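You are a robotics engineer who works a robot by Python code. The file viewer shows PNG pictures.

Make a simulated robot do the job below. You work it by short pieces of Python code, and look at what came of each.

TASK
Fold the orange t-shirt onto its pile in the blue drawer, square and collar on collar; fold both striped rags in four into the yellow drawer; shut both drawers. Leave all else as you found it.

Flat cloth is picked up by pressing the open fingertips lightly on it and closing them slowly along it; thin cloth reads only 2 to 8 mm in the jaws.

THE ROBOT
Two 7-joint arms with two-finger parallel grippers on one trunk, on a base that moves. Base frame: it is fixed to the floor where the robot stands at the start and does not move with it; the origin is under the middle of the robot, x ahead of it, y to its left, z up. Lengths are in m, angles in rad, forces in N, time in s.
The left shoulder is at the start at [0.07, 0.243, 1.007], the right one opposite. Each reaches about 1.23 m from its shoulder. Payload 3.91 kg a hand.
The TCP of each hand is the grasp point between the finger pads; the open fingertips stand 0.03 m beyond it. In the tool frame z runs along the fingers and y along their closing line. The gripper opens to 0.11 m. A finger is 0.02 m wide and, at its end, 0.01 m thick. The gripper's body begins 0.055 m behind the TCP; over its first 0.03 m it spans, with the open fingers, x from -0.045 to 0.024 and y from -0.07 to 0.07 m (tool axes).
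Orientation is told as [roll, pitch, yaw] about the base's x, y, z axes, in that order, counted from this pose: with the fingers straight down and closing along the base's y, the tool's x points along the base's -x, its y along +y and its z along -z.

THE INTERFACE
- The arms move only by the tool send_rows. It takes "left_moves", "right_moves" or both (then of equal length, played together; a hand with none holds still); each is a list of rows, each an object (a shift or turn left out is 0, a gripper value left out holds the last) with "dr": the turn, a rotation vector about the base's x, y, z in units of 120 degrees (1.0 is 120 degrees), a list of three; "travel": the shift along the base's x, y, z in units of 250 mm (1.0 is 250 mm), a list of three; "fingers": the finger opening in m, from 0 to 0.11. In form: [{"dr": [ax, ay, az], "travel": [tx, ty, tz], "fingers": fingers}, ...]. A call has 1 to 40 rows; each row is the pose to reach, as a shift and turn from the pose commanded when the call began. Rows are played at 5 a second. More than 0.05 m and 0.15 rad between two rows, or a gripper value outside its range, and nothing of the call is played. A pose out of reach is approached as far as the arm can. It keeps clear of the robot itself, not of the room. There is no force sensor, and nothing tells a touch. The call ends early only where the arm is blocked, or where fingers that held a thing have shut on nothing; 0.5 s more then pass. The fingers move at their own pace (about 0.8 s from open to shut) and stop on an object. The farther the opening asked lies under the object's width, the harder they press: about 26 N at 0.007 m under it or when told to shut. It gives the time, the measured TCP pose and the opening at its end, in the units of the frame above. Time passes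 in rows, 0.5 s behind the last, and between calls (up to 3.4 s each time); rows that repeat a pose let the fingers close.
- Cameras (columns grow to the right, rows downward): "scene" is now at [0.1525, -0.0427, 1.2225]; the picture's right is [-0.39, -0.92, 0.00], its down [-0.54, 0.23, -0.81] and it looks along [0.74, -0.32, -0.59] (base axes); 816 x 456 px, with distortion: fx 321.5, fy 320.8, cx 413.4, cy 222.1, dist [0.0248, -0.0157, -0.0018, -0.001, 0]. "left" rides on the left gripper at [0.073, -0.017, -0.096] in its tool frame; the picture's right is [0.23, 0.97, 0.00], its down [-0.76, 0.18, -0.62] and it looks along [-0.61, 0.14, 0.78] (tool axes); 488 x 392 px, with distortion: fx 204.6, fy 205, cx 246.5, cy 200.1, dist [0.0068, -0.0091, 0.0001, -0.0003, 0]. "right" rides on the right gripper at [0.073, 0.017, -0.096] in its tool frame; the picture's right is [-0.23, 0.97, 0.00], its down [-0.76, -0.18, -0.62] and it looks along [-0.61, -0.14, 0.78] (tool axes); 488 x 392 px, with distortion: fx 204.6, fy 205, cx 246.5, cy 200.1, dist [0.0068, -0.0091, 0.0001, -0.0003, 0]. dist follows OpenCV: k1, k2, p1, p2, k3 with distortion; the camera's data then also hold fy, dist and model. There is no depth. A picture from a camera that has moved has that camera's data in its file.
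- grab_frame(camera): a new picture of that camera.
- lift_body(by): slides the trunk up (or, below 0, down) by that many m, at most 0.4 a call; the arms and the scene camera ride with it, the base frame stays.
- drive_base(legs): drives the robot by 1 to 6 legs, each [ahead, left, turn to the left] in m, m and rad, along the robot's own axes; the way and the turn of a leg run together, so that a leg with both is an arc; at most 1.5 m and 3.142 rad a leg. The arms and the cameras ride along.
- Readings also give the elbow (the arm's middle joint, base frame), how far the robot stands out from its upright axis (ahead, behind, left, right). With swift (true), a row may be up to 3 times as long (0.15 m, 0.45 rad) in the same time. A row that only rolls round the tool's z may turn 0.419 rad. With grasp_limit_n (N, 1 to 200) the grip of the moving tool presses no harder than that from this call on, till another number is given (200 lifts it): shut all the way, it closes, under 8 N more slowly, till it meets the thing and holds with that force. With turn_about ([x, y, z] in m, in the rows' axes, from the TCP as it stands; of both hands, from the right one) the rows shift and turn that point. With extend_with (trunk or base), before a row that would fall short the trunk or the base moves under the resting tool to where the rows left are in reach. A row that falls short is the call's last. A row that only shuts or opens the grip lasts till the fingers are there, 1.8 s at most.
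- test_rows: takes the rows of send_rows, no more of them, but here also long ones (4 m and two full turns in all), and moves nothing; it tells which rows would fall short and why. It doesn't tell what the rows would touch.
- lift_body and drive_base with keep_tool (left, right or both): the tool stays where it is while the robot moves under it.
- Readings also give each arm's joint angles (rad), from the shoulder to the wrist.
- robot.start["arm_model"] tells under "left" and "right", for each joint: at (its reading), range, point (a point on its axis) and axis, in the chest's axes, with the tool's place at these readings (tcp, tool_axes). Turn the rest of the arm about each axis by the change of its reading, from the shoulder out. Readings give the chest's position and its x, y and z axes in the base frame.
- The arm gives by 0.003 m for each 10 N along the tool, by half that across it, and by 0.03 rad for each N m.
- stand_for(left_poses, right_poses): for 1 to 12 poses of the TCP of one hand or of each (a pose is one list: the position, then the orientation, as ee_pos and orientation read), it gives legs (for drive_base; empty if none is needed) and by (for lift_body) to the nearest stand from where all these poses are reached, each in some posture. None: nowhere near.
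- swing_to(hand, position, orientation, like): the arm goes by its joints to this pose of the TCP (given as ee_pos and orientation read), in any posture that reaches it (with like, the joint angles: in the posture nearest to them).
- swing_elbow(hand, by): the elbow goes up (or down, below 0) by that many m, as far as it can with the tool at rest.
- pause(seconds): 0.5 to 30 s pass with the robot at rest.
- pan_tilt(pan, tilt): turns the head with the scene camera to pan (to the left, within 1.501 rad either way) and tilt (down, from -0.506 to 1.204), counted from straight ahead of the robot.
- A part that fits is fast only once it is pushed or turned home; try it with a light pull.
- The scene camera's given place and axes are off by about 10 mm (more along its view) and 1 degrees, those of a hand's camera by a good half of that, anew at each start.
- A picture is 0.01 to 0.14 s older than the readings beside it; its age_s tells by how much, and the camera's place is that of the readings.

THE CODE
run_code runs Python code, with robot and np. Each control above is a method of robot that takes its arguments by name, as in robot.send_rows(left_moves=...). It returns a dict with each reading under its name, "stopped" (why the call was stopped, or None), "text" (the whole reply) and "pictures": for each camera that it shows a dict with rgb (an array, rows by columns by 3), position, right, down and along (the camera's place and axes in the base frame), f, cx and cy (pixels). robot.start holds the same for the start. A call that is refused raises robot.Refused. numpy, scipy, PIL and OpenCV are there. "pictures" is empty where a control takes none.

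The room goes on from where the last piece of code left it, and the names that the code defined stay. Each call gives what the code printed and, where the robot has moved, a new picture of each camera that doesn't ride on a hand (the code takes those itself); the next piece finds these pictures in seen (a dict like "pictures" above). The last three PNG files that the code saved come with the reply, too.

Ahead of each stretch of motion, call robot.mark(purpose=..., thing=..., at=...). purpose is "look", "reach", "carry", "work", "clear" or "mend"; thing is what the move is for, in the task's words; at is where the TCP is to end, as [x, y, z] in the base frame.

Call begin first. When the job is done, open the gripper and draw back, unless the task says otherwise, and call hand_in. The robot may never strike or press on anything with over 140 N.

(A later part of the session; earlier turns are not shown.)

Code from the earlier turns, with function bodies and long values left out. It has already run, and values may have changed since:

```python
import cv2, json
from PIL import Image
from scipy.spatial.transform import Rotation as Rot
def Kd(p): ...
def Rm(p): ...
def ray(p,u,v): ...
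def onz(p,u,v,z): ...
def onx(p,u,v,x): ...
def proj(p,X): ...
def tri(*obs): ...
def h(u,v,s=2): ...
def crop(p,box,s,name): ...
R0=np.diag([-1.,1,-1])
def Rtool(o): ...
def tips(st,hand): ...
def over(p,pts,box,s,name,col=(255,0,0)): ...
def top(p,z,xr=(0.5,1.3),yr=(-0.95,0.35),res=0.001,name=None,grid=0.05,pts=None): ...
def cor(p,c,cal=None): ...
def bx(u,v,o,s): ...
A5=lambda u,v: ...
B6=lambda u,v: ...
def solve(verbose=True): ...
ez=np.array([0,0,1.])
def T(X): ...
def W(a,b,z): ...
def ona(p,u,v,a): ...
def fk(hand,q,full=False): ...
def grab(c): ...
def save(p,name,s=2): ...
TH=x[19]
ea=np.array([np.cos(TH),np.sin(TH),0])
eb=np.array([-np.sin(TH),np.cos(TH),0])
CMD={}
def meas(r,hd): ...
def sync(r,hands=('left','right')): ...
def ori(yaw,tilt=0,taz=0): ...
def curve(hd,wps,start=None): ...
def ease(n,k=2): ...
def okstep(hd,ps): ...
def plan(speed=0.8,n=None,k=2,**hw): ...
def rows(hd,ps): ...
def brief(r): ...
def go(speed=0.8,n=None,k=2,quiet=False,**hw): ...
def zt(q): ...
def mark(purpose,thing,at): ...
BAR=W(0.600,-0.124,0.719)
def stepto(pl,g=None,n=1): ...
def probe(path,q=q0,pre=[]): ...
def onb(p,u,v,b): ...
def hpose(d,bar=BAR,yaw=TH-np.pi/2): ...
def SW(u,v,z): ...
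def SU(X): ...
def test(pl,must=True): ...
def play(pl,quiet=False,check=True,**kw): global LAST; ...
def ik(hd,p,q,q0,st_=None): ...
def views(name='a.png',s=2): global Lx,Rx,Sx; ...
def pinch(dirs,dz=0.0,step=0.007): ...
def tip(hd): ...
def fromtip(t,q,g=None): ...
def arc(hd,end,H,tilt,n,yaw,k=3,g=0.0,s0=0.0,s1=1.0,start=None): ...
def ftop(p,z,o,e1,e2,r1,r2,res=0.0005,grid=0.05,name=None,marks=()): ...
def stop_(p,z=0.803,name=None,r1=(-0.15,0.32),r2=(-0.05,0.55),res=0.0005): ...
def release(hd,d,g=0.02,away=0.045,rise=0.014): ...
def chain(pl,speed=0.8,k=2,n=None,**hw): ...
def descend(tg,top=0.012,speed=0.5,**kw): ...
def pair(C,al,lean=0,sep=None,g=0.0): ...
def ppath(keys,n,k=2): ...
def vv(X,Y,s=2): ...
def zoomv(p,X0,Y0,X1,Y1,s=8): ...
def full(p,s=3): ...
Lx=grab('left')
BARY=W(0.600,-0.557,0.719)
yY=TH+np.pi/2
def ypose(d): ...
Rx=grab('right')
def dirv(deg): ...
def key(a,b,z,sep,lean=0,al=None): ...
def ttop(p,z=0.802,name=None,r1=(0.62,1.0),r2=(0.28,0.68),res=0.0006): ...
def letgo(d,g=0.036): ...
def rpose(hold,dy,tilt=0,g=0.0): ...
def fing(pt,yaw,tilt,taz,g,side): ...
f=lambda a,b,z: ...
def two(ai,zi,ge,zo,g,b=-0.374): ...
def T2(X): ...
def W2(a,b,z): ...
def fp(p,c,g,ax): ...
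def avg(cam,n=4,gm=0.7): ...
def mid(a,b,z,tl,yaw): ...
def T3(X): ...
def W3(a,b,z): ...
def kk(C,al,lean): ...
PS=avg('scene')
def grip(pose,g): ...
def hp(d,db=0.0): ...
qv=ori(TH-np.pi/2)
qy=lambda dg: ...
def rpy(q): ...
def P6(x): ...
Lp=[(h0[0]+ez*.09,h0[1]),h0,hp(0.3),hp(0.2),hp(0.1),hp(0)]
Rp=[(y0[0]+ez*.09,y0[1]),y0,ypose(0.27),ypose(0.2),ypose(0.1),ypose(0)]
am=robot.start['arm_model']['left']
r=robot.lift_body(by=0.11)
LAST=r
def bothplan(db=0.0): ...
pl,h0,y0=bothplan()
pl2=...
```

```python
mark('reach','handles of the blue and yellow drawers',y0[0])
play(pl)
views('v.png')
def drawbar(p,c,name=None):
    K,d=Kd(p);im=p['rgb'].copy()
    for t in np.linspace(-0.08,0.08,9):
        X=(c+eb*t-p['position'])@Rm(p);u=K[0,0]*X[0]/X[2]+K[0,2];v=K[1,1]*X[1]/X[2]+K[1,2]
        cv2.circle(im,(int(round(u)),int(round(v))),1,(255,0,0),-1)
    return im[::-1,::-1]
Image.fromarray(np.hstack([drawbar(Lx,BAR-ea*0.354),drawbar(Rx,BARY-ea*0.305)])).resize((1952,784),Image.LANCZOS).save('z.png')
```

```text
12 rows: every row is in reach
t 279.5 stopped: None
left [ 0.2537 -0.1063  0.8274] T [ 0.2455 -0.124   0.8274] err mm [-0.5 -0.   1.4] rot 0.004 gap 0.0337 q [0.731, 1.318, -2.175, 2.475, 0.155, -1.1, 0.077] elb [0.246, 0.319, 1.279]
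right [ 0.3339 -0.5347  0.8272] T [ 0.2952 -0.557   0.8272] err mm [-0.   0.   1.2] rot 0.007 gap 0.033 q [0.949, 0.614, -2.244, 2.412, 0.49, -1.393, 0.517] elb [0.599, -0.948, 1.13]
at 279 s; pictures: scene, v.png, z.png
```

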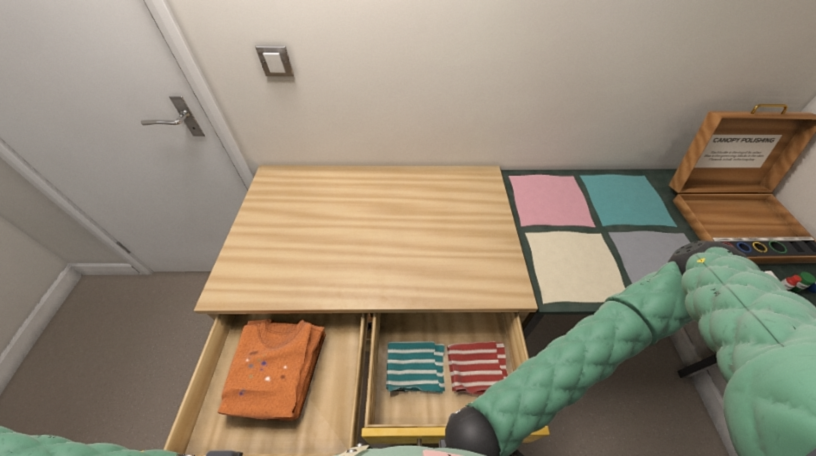

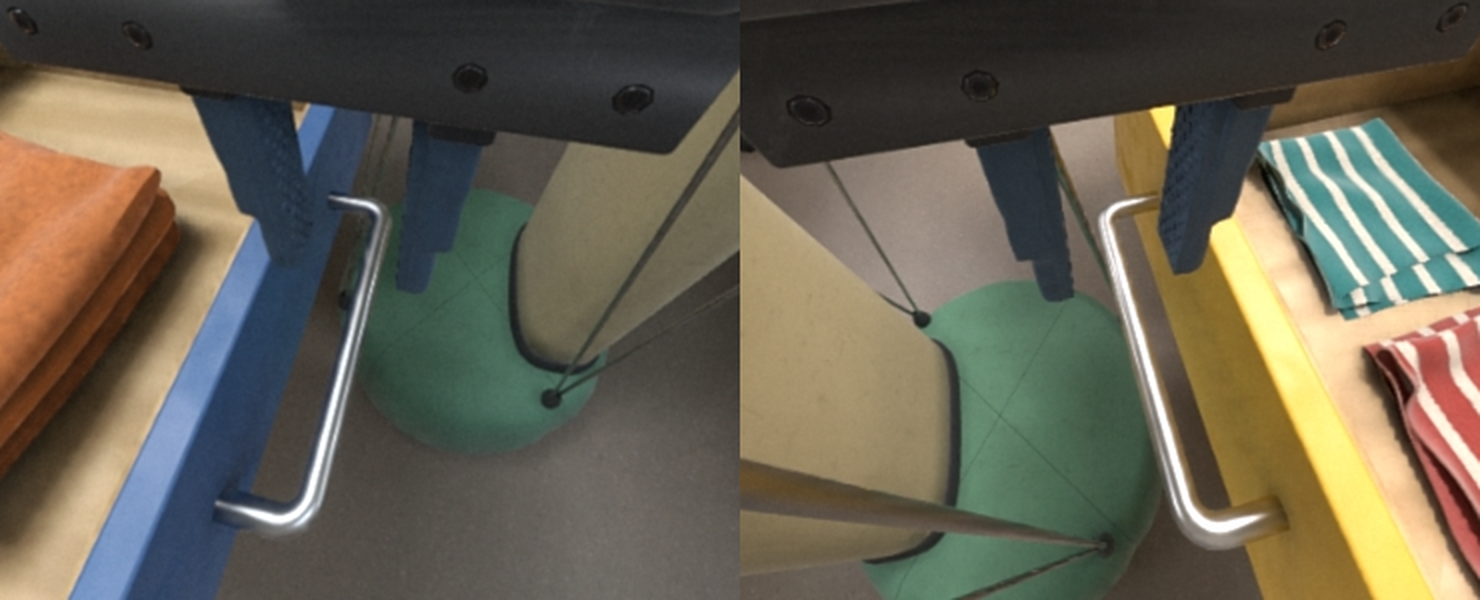

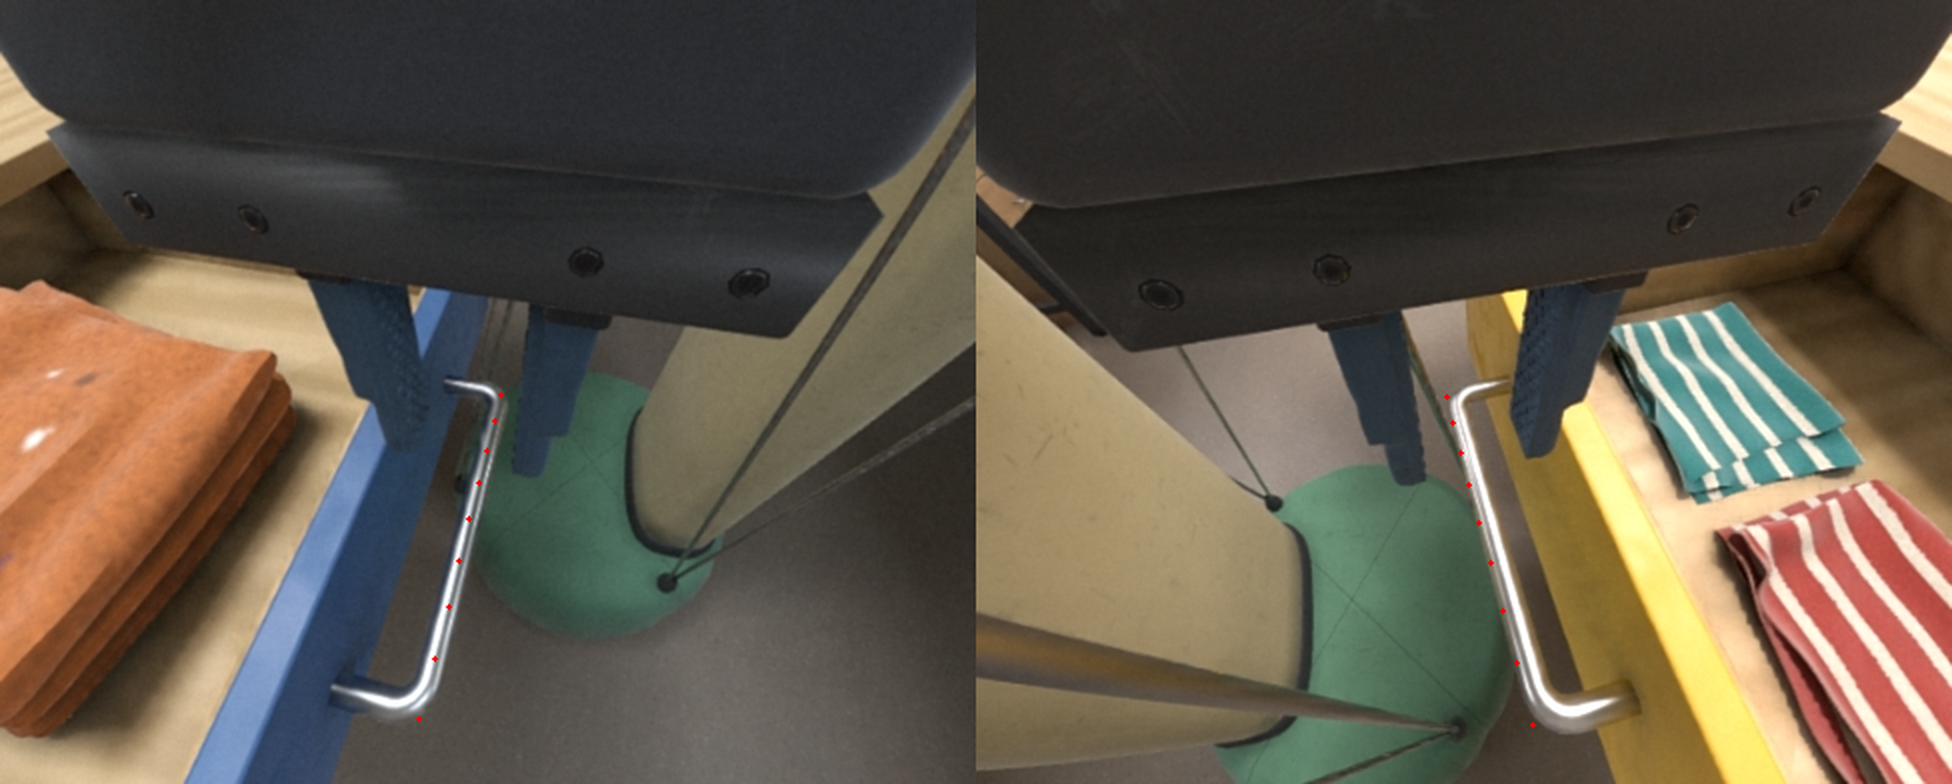

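```python
bl=[T(onz(Lx,*vv(u,v),0.719)) for u,v in [(369,280),(345,370),(322,460)]];yl=[T(onz(Rx,*vv(u,v),0.719)) for u,v in [(1120,280),(1148,375),(1176,465)]]
print(bl,yl)
dB=0.6-np.mean([x[0] for x in bl]);dY=0.6-np.mean([x[0] for x in yl]);print(dB,dY)
assert abs(dB-0.354)<0.004 and abs(dY-0.302)<0.005
def yp(d):
    q=ori(yY,np.radians(np.interp(d,[0.04,0.265,0.302],[60,10,0])),TH);return (BARY-ea*d-zt(q)*.015,q,0.0)
h0=hp(dB);y0=yp(dY)
pl=plan(speed=0.6,left=[(h0[0]-ea*0.002+ez*0.06,h0[1],0.024),(h0[0]-ea*0.002,h0[1],0.024)],right=[(y0[0]-ea*0.002+ez*0.06,y0[1],0.024),(y0[0]-ea*0.002,y0[1],0.024)])
for hd in pl: pl[hd]=[(p,q,0.024) for p,q,g in pl[hd]]
pl['left']+=[h0,h0];pl['right']+=[y0,y0]
play(pl)
views('v.png')
```

```text
[array([ 0.2449, -0.1554,  0.719 ]), array([ 0.2458, -0.1067,  0.719 ]), array([ 0.2461, -0.0693,  0.719 ])] [array([ 0.2995, -0.5257,  0.719 ]), array([ 0.3002, -0.5765,  0.719 ]), array([ 0.3013, -0.6133,  0.719 ])]
0.35439999999999994 0.29966666666666664
8 rows: every row is in reach
t 281.2 stopped: None
left [ 0.256  -0.1064  0.7351] T [ 0.2478 -0.1242  0.7351] err mm [ 2.2 -0.1  1.1] rot 0.005 gap 0.0116 q [0.653, 1.19, -2.149, 2.283, 0.122, -1.023, 0.147] elb [0.277, 0.296, 1.221]
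right [ 0.3389 -0.5335  0.735 ] T [ 0.3003 -0.5561  0.735 ] err mm [0.1 0.9 1. ] rot 0.007 gap 0.0116 q [0.822, 0.613, -2.225, 2.234, 0.347, -1.326, 0.464] elb [0.56, -0.95, 1.087]
at 281 s; pictures: scene, v.png
```

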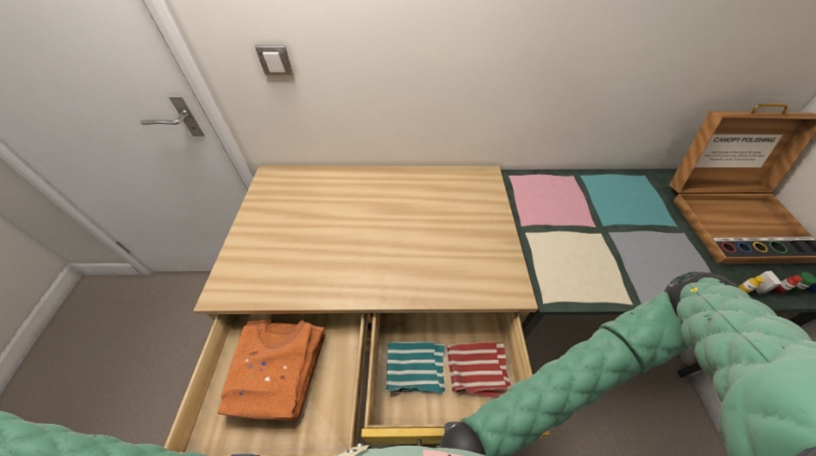

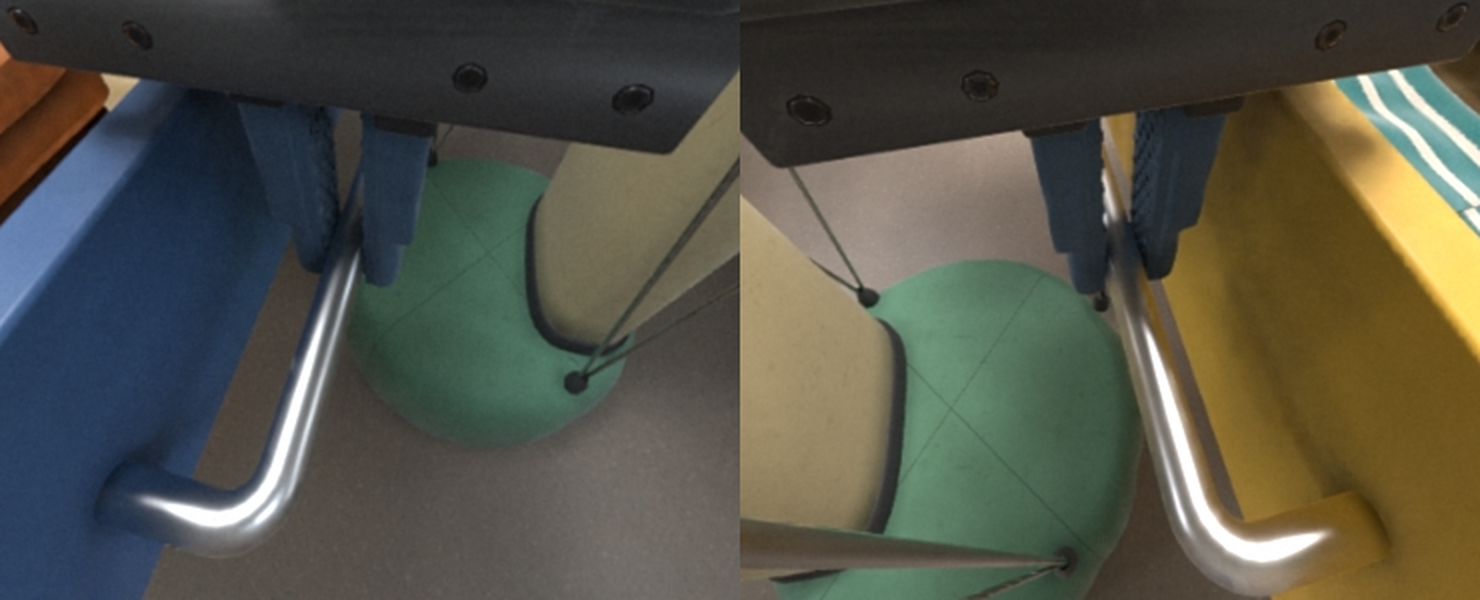

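```python
def dpath(dB0,dB1,dY0,dY1,n,k=2):
    return {'left':[hp(dB0+(dB1-dB0)*t) for t in ease(n,k)],'right':[yp(dY0+(dY1-dY0)*t) for t in ease(n,k)]}
mark('work','shut the blue and yellow drawers',yp(0.2)[0])
pl=dpath(dB,0.235,dY,0.2,8)
assert all(okstep(hd,pl[hd]) for hd in pl)
play(pl)
views('v.png');PS=avg('scene');crop(PS,(160,280,560,456),4,'s.png')
```

```text
8 rows: every row is in reach
t 283.2 stopped: None
left [ 0.3612 -0.0988  0.7341] T [ 0.3533 -0.1241  0.7341] err mm [-5.5 -0.5  1.4] rot 0.026 gap 0.0119 q [0.625, 1.178, -2.056, 2.234, -0.262, -1.075, 0.321] elb [0.278, 0.292, 1.214]
right [ 0.4262 -0.5275  0.7348] T [ 0.3878 -0.5563  0.7348] err mm [-6.   0.2  2.1] rot 0.024 gap 0.0119 q [0.798, 0.632, -2.176, 2.19, 0.002, -1.459, 0.471] elb [0.551, -0.959, 1.084]
at 283 s; pictures: scene, v.png, s.png
```

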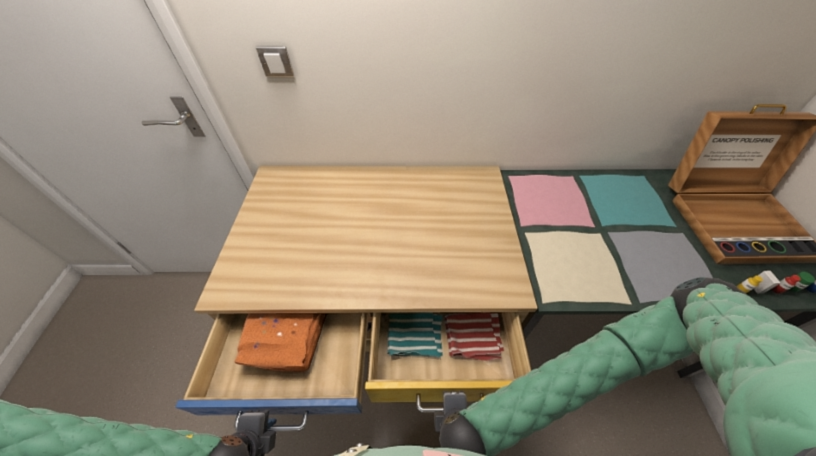

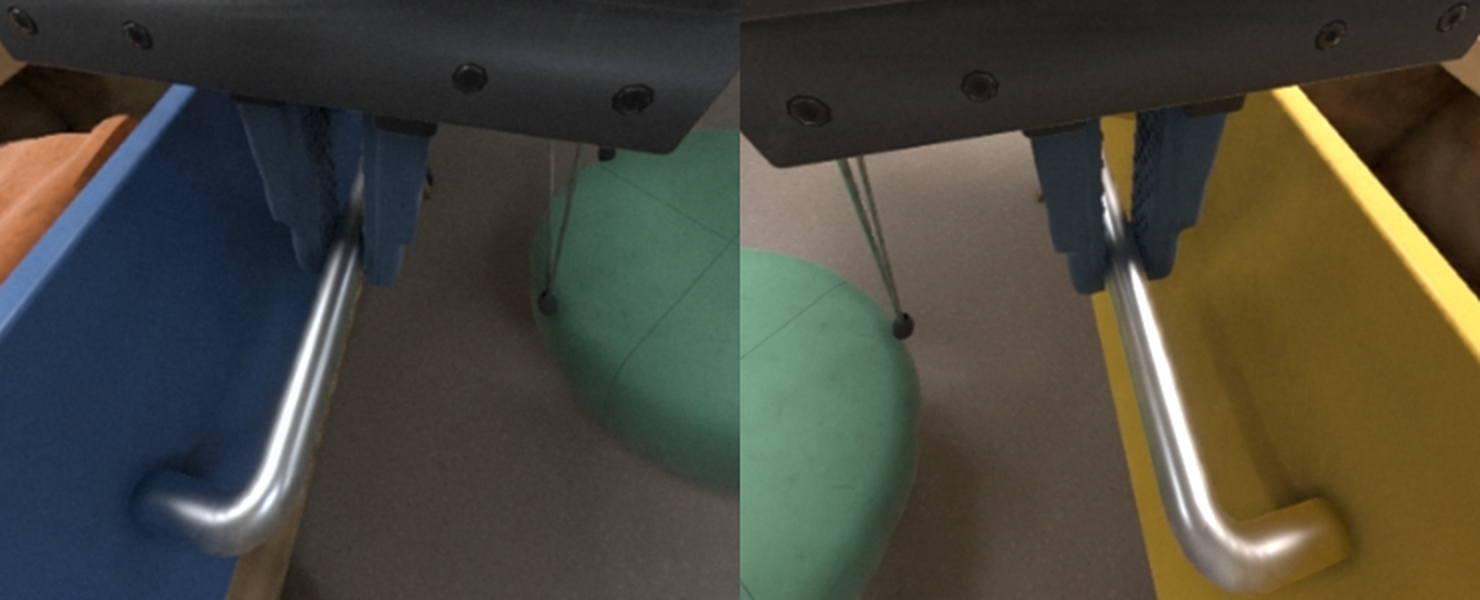

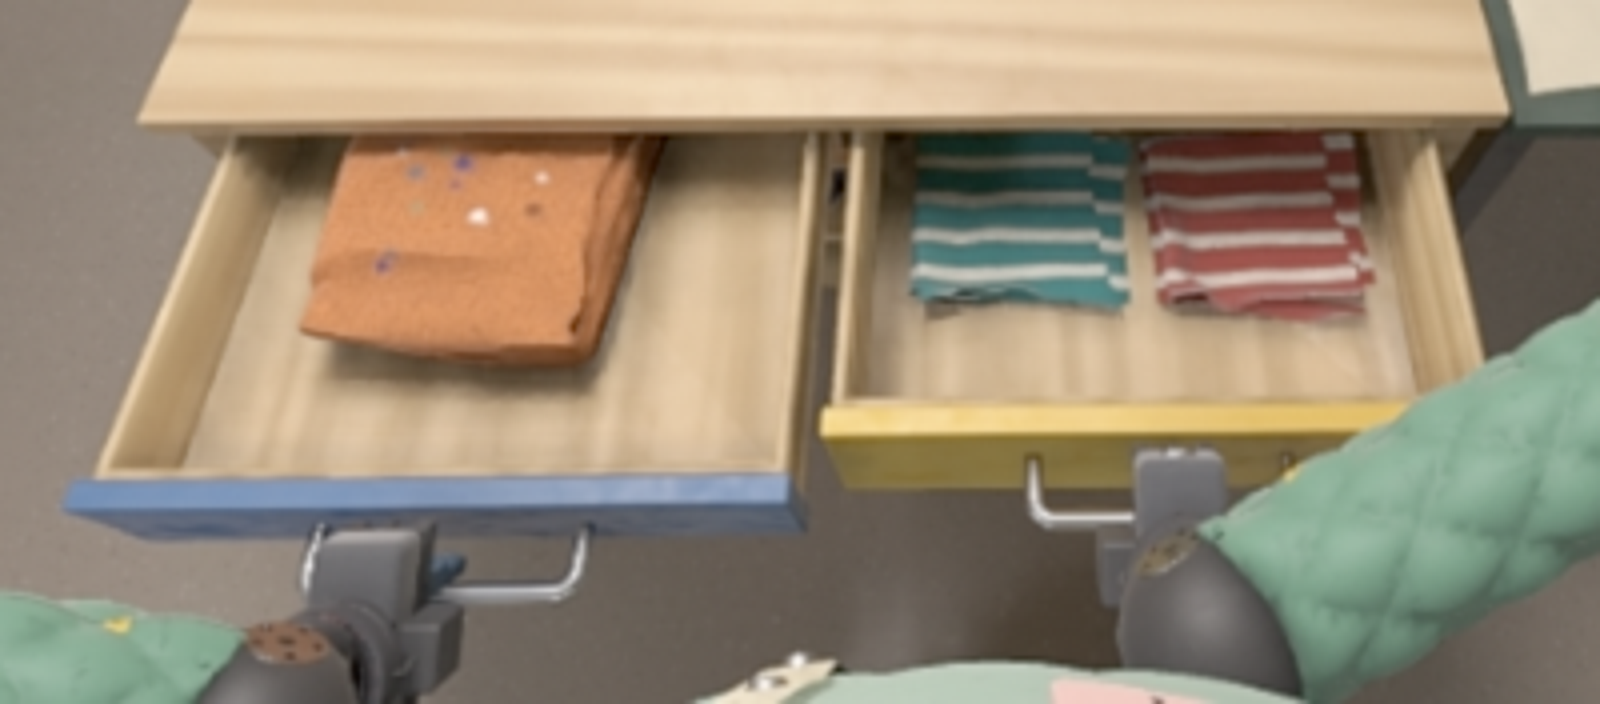

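```python
w=T(onz(PS,*bx(478,216,(160,280),4),0.755));print(w)
assert abs(w[0]-0.459-0.112)<0.012
mark('work','shut the blue and yellow drawers',yp(0.0)[0])
pl=dpath(0.235,0.012,0.2,0.012,12,3)
for d in (0.004,-0.002,-0.004): pl['left'].append(hp(d));pl['right'].append(yp(d))
assert all(okstep(hd,pl[hd]) for hd in pl)
play(pl)
views('v.png');PS=avg('scene');crop(PS,(160,260,560,436),4,'s.png')
```

```text
[ 0.5701 -0.1034  0.755 ]
15 rows: every row is in reach
t 286.5 stopped: None
left [ 0.5918 -0.0824  0.7264] T [ 0.5845 -0.1241  0.7264] err mm [-6.5 -0.5 -0.1] rot 0.013 gap 0.0119 q [0.672, 1.038, -1.92, 1.951, -0.737, -1.147, 0.583] elb [0.335, 0.258, 1.17]
right [ 0.6219 -0.5139  0.7266] T [ 0.584  -0.5566  0.7266] err mm [-7.  -0.1  0.1] rot 0.022 gap 0.0119 q [0.826, 0.597, -2.112, 1.93, -0.478, -1.51, 0.525] elb [0.568, -0.94, 1.087]
at 287 s; pictures: scene, v.png, s.png
```

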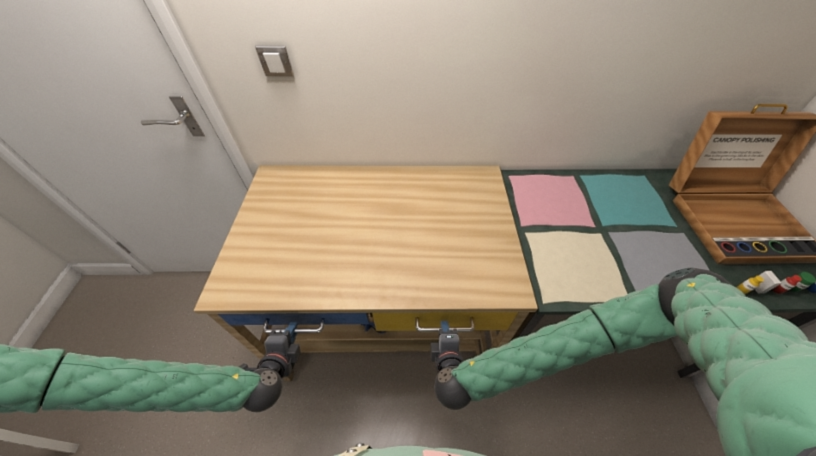

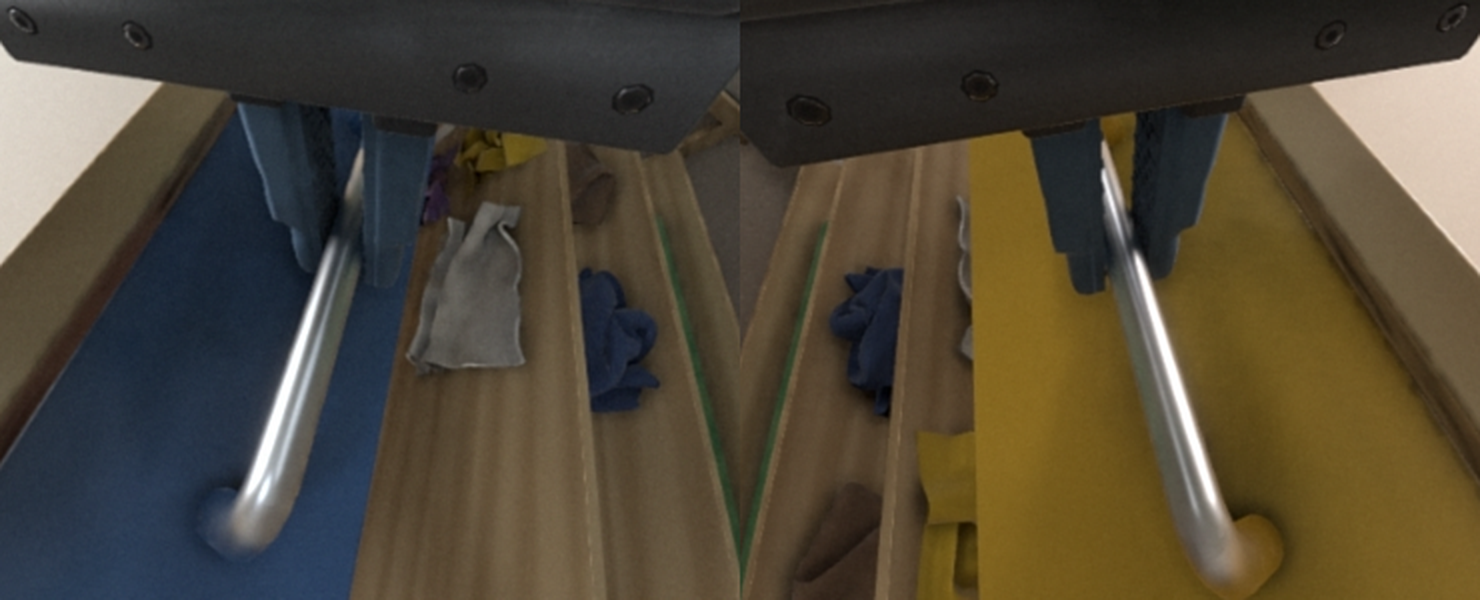

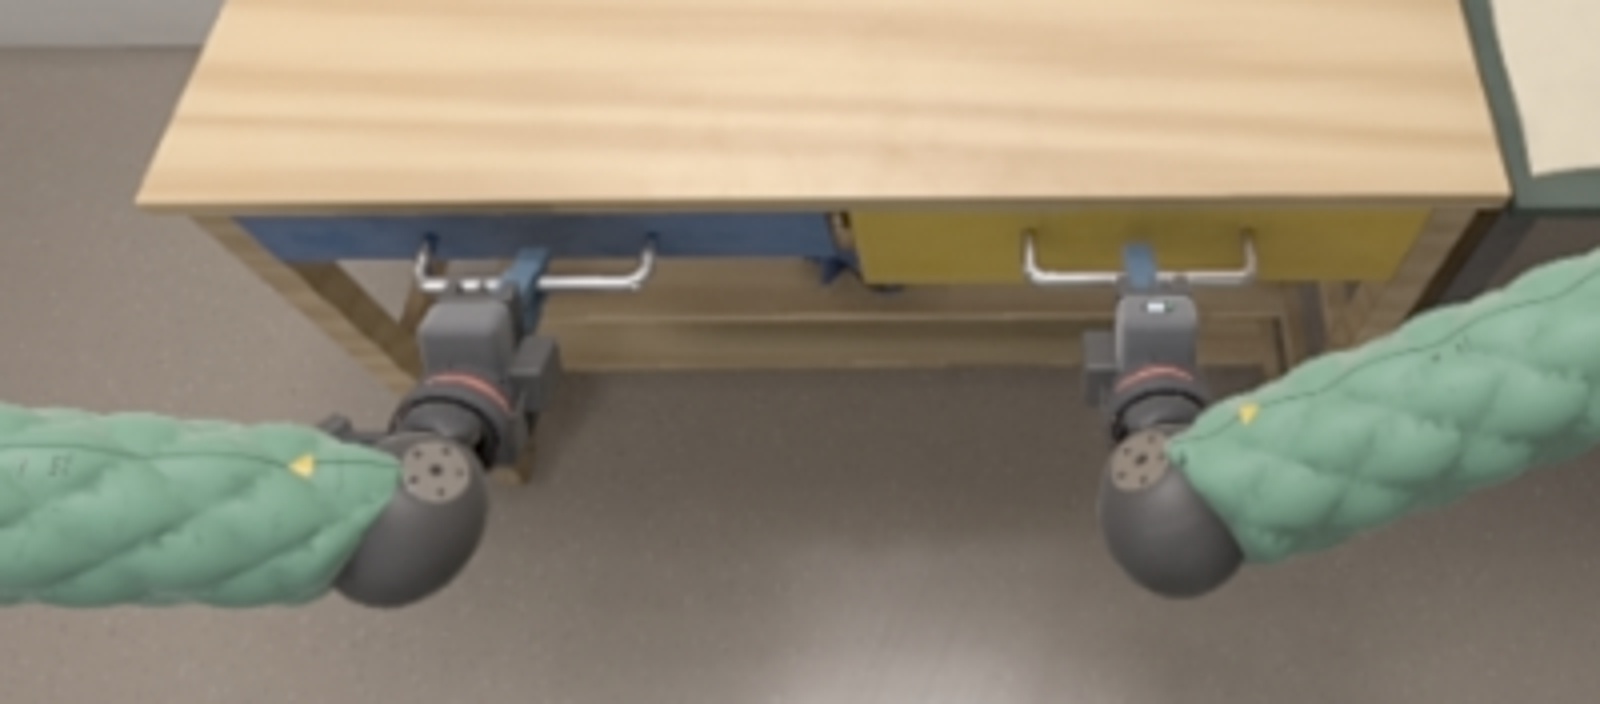

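```python
mark('work','shut the blue and yellow drawers',yp(-0.01)[0])
play({'left':[hp(-0.007),hp(-0.010)],'right':[yp(-0.007),yp(-0.010)]})
Lx=grab('left');Rx=grab('right');Sx=grab('scene')
print([T(onz(Lx,*vv(u,v),0.719)) for u,v in [(322,300),(290,400)]],[T(onz(Rx,*vv(u,v),0.719)) for u,v in [(1140,300),(1172,400)]])
views('v.png')
```

```text
2 rows: every row is in reach
t 287.1 stopped: None
left [ 0.5945 -0.0822  0.7264] T [ 0.5872 -0.1241  0.7264] err mm [-9.8 -0.8 -0.1] rot 0.013 gap 0.0119 q [0.674, 1.037, -1.916, 1.948, -0.731, -1.14, 0.581] elb [0.336, 0.257, 1.17]
right [ 0.624  -0.5137  0.7266] T [ 0.5861 -0.5566  0.7266] err mm [-10.9  -0.3   0.1] rot 0.022 gap 0.0119 q [0.827, 0.597, -2.108, 1.927, -0.475, -1.503, 0.524] elb [0.568, -0.94, 1.087]
[array([ 0.6069, -0.1022,  0.719 ]), array([ 0.607 , -0.0736,  0.719 ])] [array([ 0.6022, -0.5778,  0.719 ]), array([ 0.604 , -0.6052,  0.719 ])]
at 287 s; pictures: scene, v.png
```

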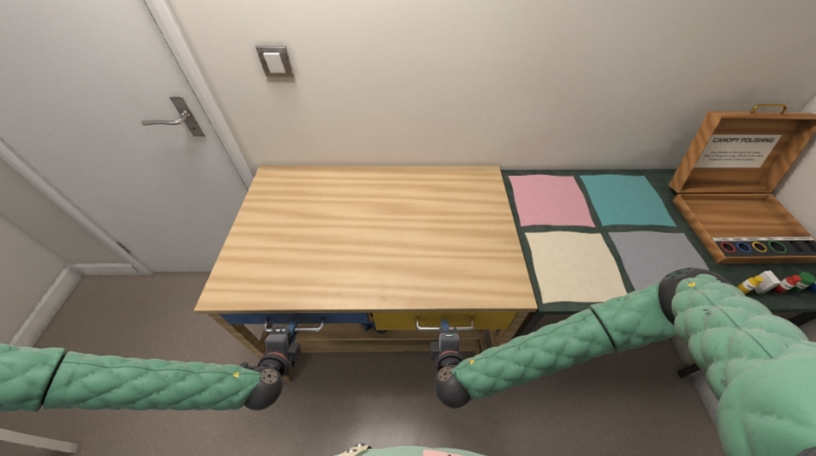

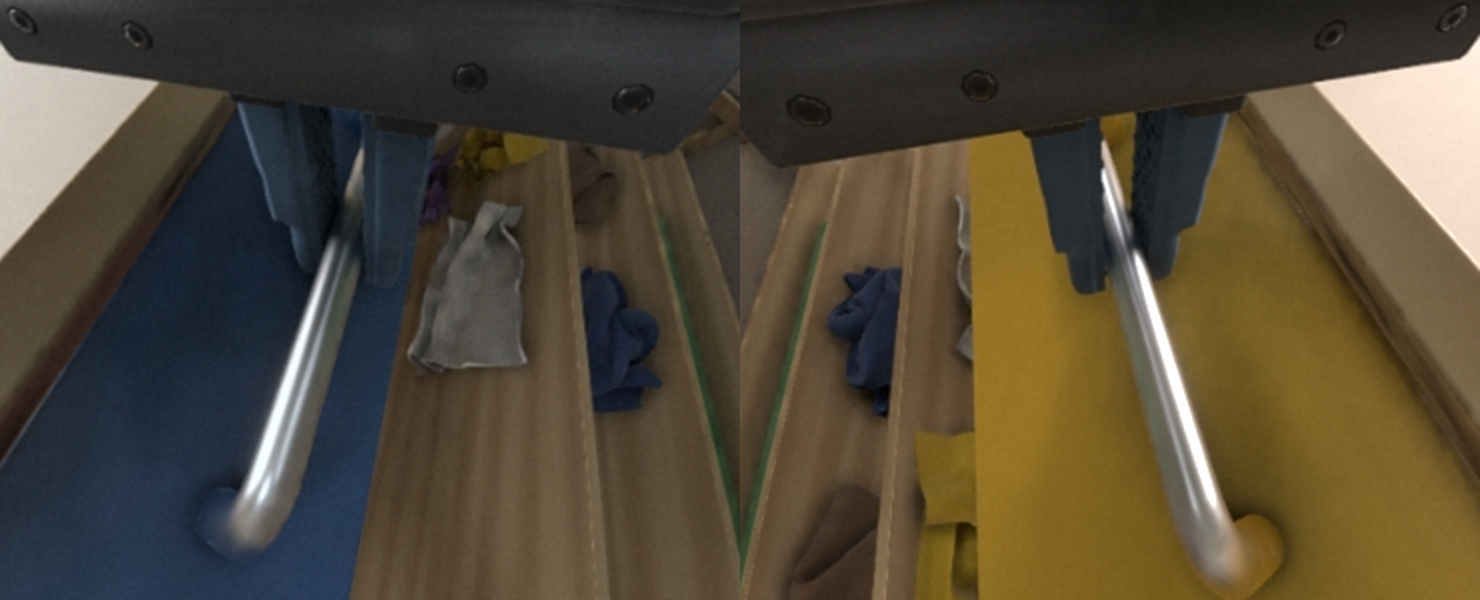

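```python
eL_=hp(0.0);eR_=yp(0.0)
pl={'left':[hp(-0.001),grip(eL_,0.03),grip(eL_,0.03)],'right':[yp(0.0),grip(eR_,0.03),grip(eR_,0.03)]}
def back(e,yaw,sb): return [(e[0]-zt(e[1])*0.045,e[1],0.032),(e[0]-zt(e[1])*0.10+ez*0.005,e[1],0.06),(e[0]-zt(e[1])*0.14+ez*0.02+eb*sb,ori(yaw,np.radians(50),TH),0.08)]
pl=chain(pl,speed=0.7,left=back(eL_,TH-np.pi/2,0.0),right=back(eR_,yY,0.0))
mark('clear','handles of the blue and yellow drawers',pl['right'][-1][0])
play(pl)
views('v.png');PS=avg('scene');Image.fromarray(Sx['rgb']).resize((1632,912),Image.LANCZOS).save('s.png')
```

```text
10 rows: every row is in reach
t 290.2 stopped: None
left [ 0.4731 -0.0911  0.8176] T [ 0.4655 -0.1244  0.8176] err mm [-0.3 -0.4  1.1] rot 0.005 gap 0.0799 q [0.654, 1.218, -1.979, 2.281, -0.644, -1.215, 0.426] elb [0.274, 0.301, 1.233]
right [ 0.5034 -0.5233  0.8176] T [ 0.4651 -0.5576  0.8176] err mm [-0.6 -0.7  1.1] rot 0.007 gap 0.0802 q [0.77, 0.675, -2.103, 2.253, -0.422, -1.688, 0.393] elb [0.536, -0.978, 1.086]
at 290 s; pictures: scene, v.png, s.png
```

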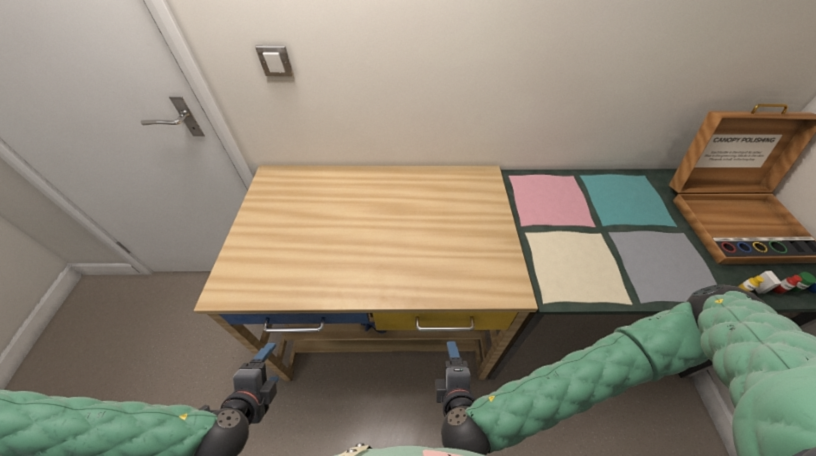

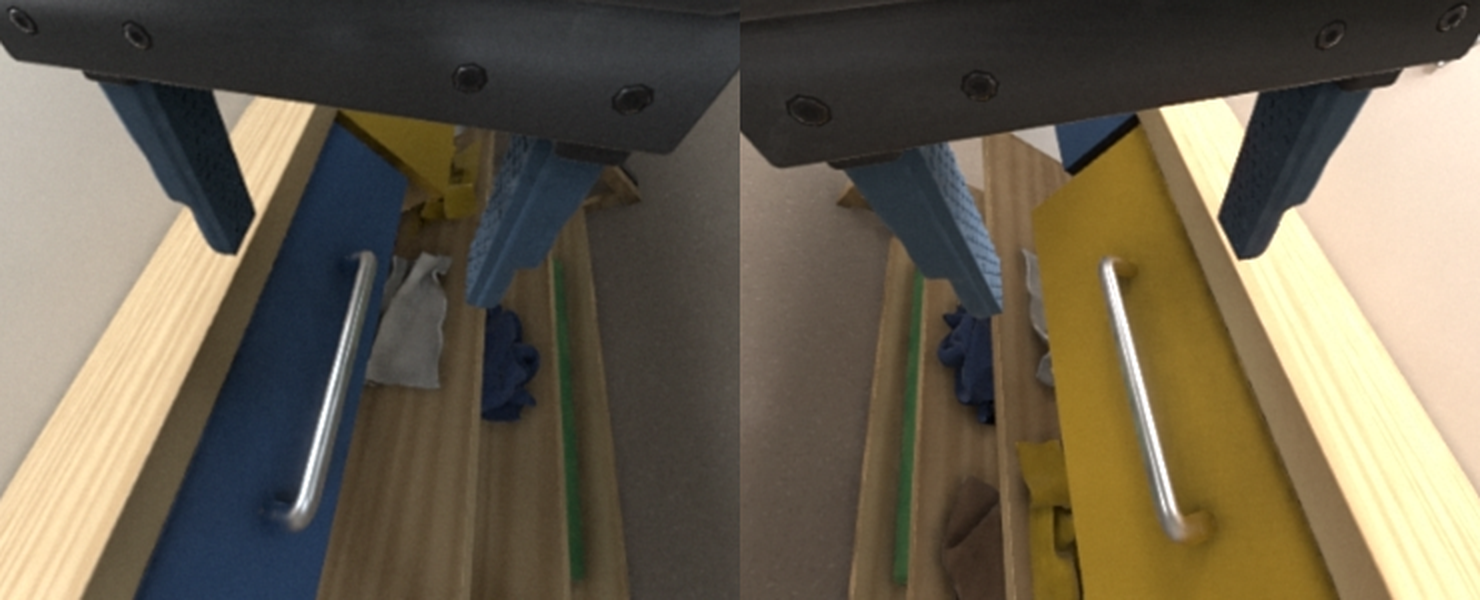

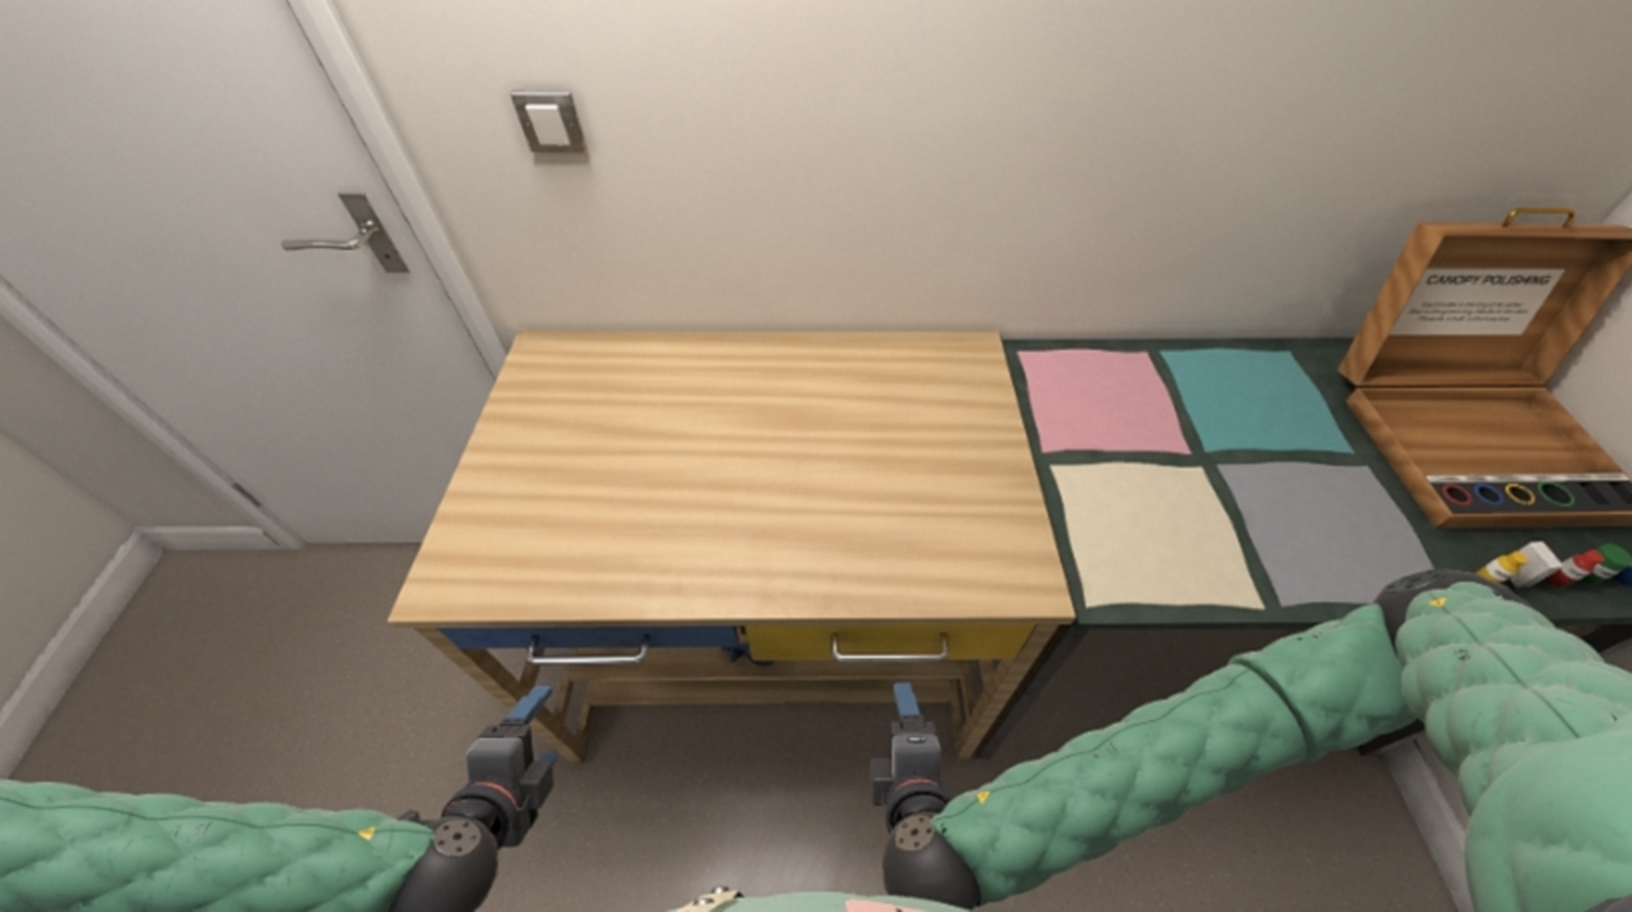

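```python
print([T(onz(Lx,*vv(u,v),0.719)) for u,v in [(354,320),(333,400),(313,480)]],[T(onz(Rx,*vv(u,v),0.719)) for u,v in [(1120,320),(1141,400),(1163,485)]])
Image.fromarray(np.hstack([drawbar(Lx,BAR),drawbar(Rx,BARY)])).resize((1952,784),Image.LANCZOS).save('z.png')
```

```text
[array([ 0.5971, -0.1534,  0.719 ]), array([ 0.5977, -0.104 ,  0.719 ]), array([ 0.5973, -0.0644,  0.719 ])] [array([ 0.5996, -0.5255,  0.719 ]), array([ 0.6004, -0.575 ,  0.719 ]), array([ 0.6008, -0.6169,  0.719 ])]
at 290 s; pictures: z.png
```

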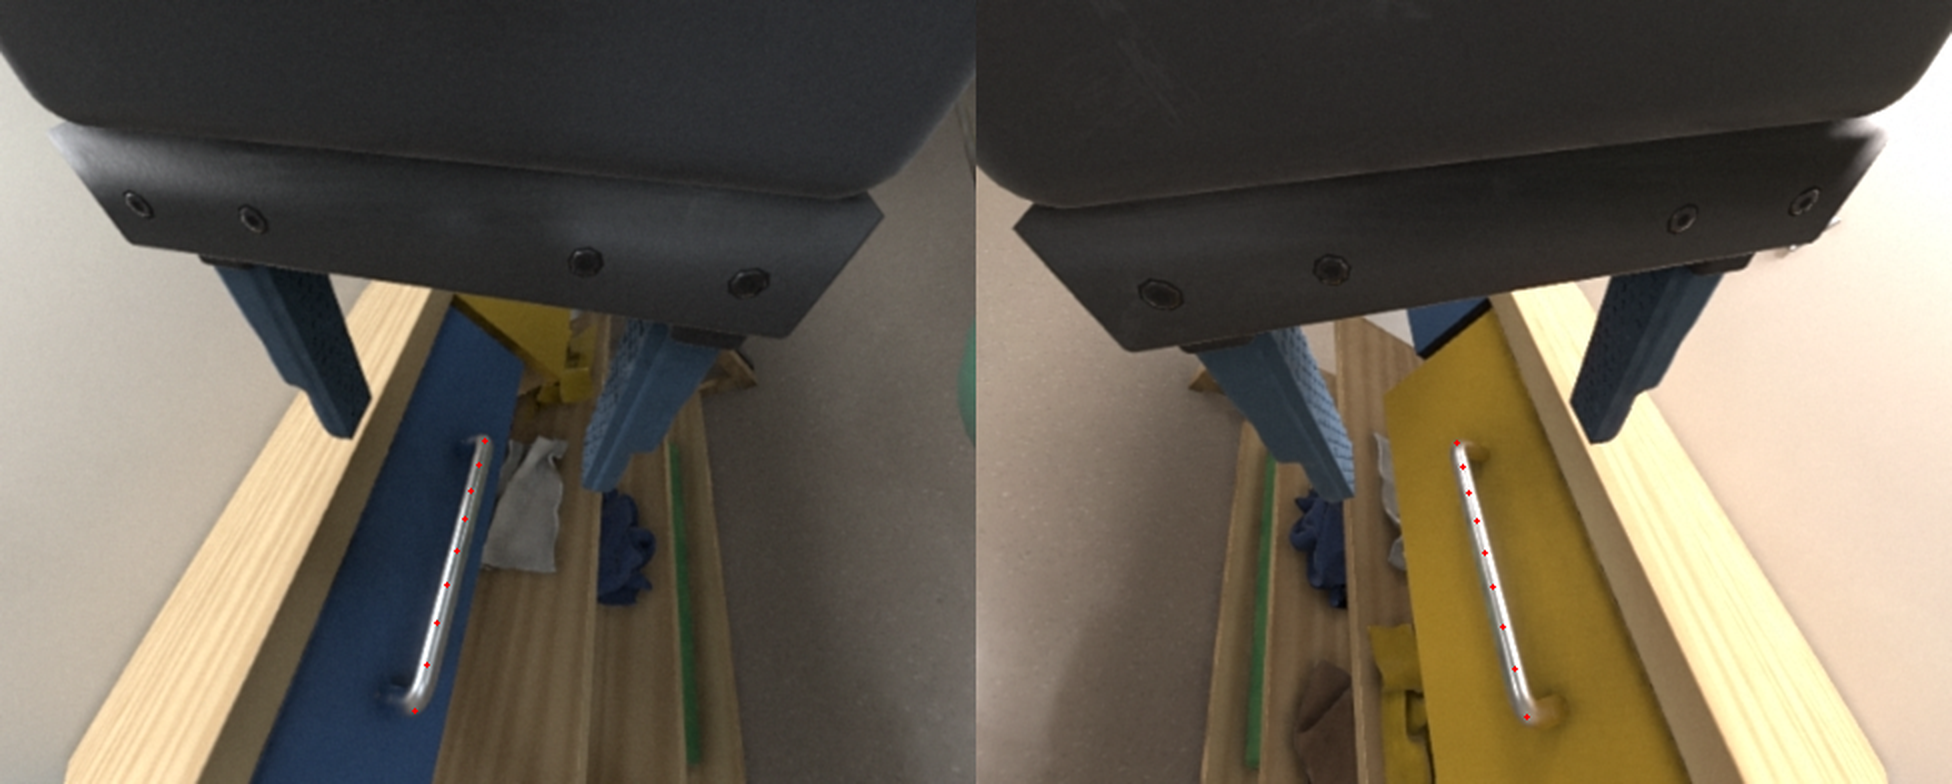

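Request:
hand_in()

```text
Handed in.
```

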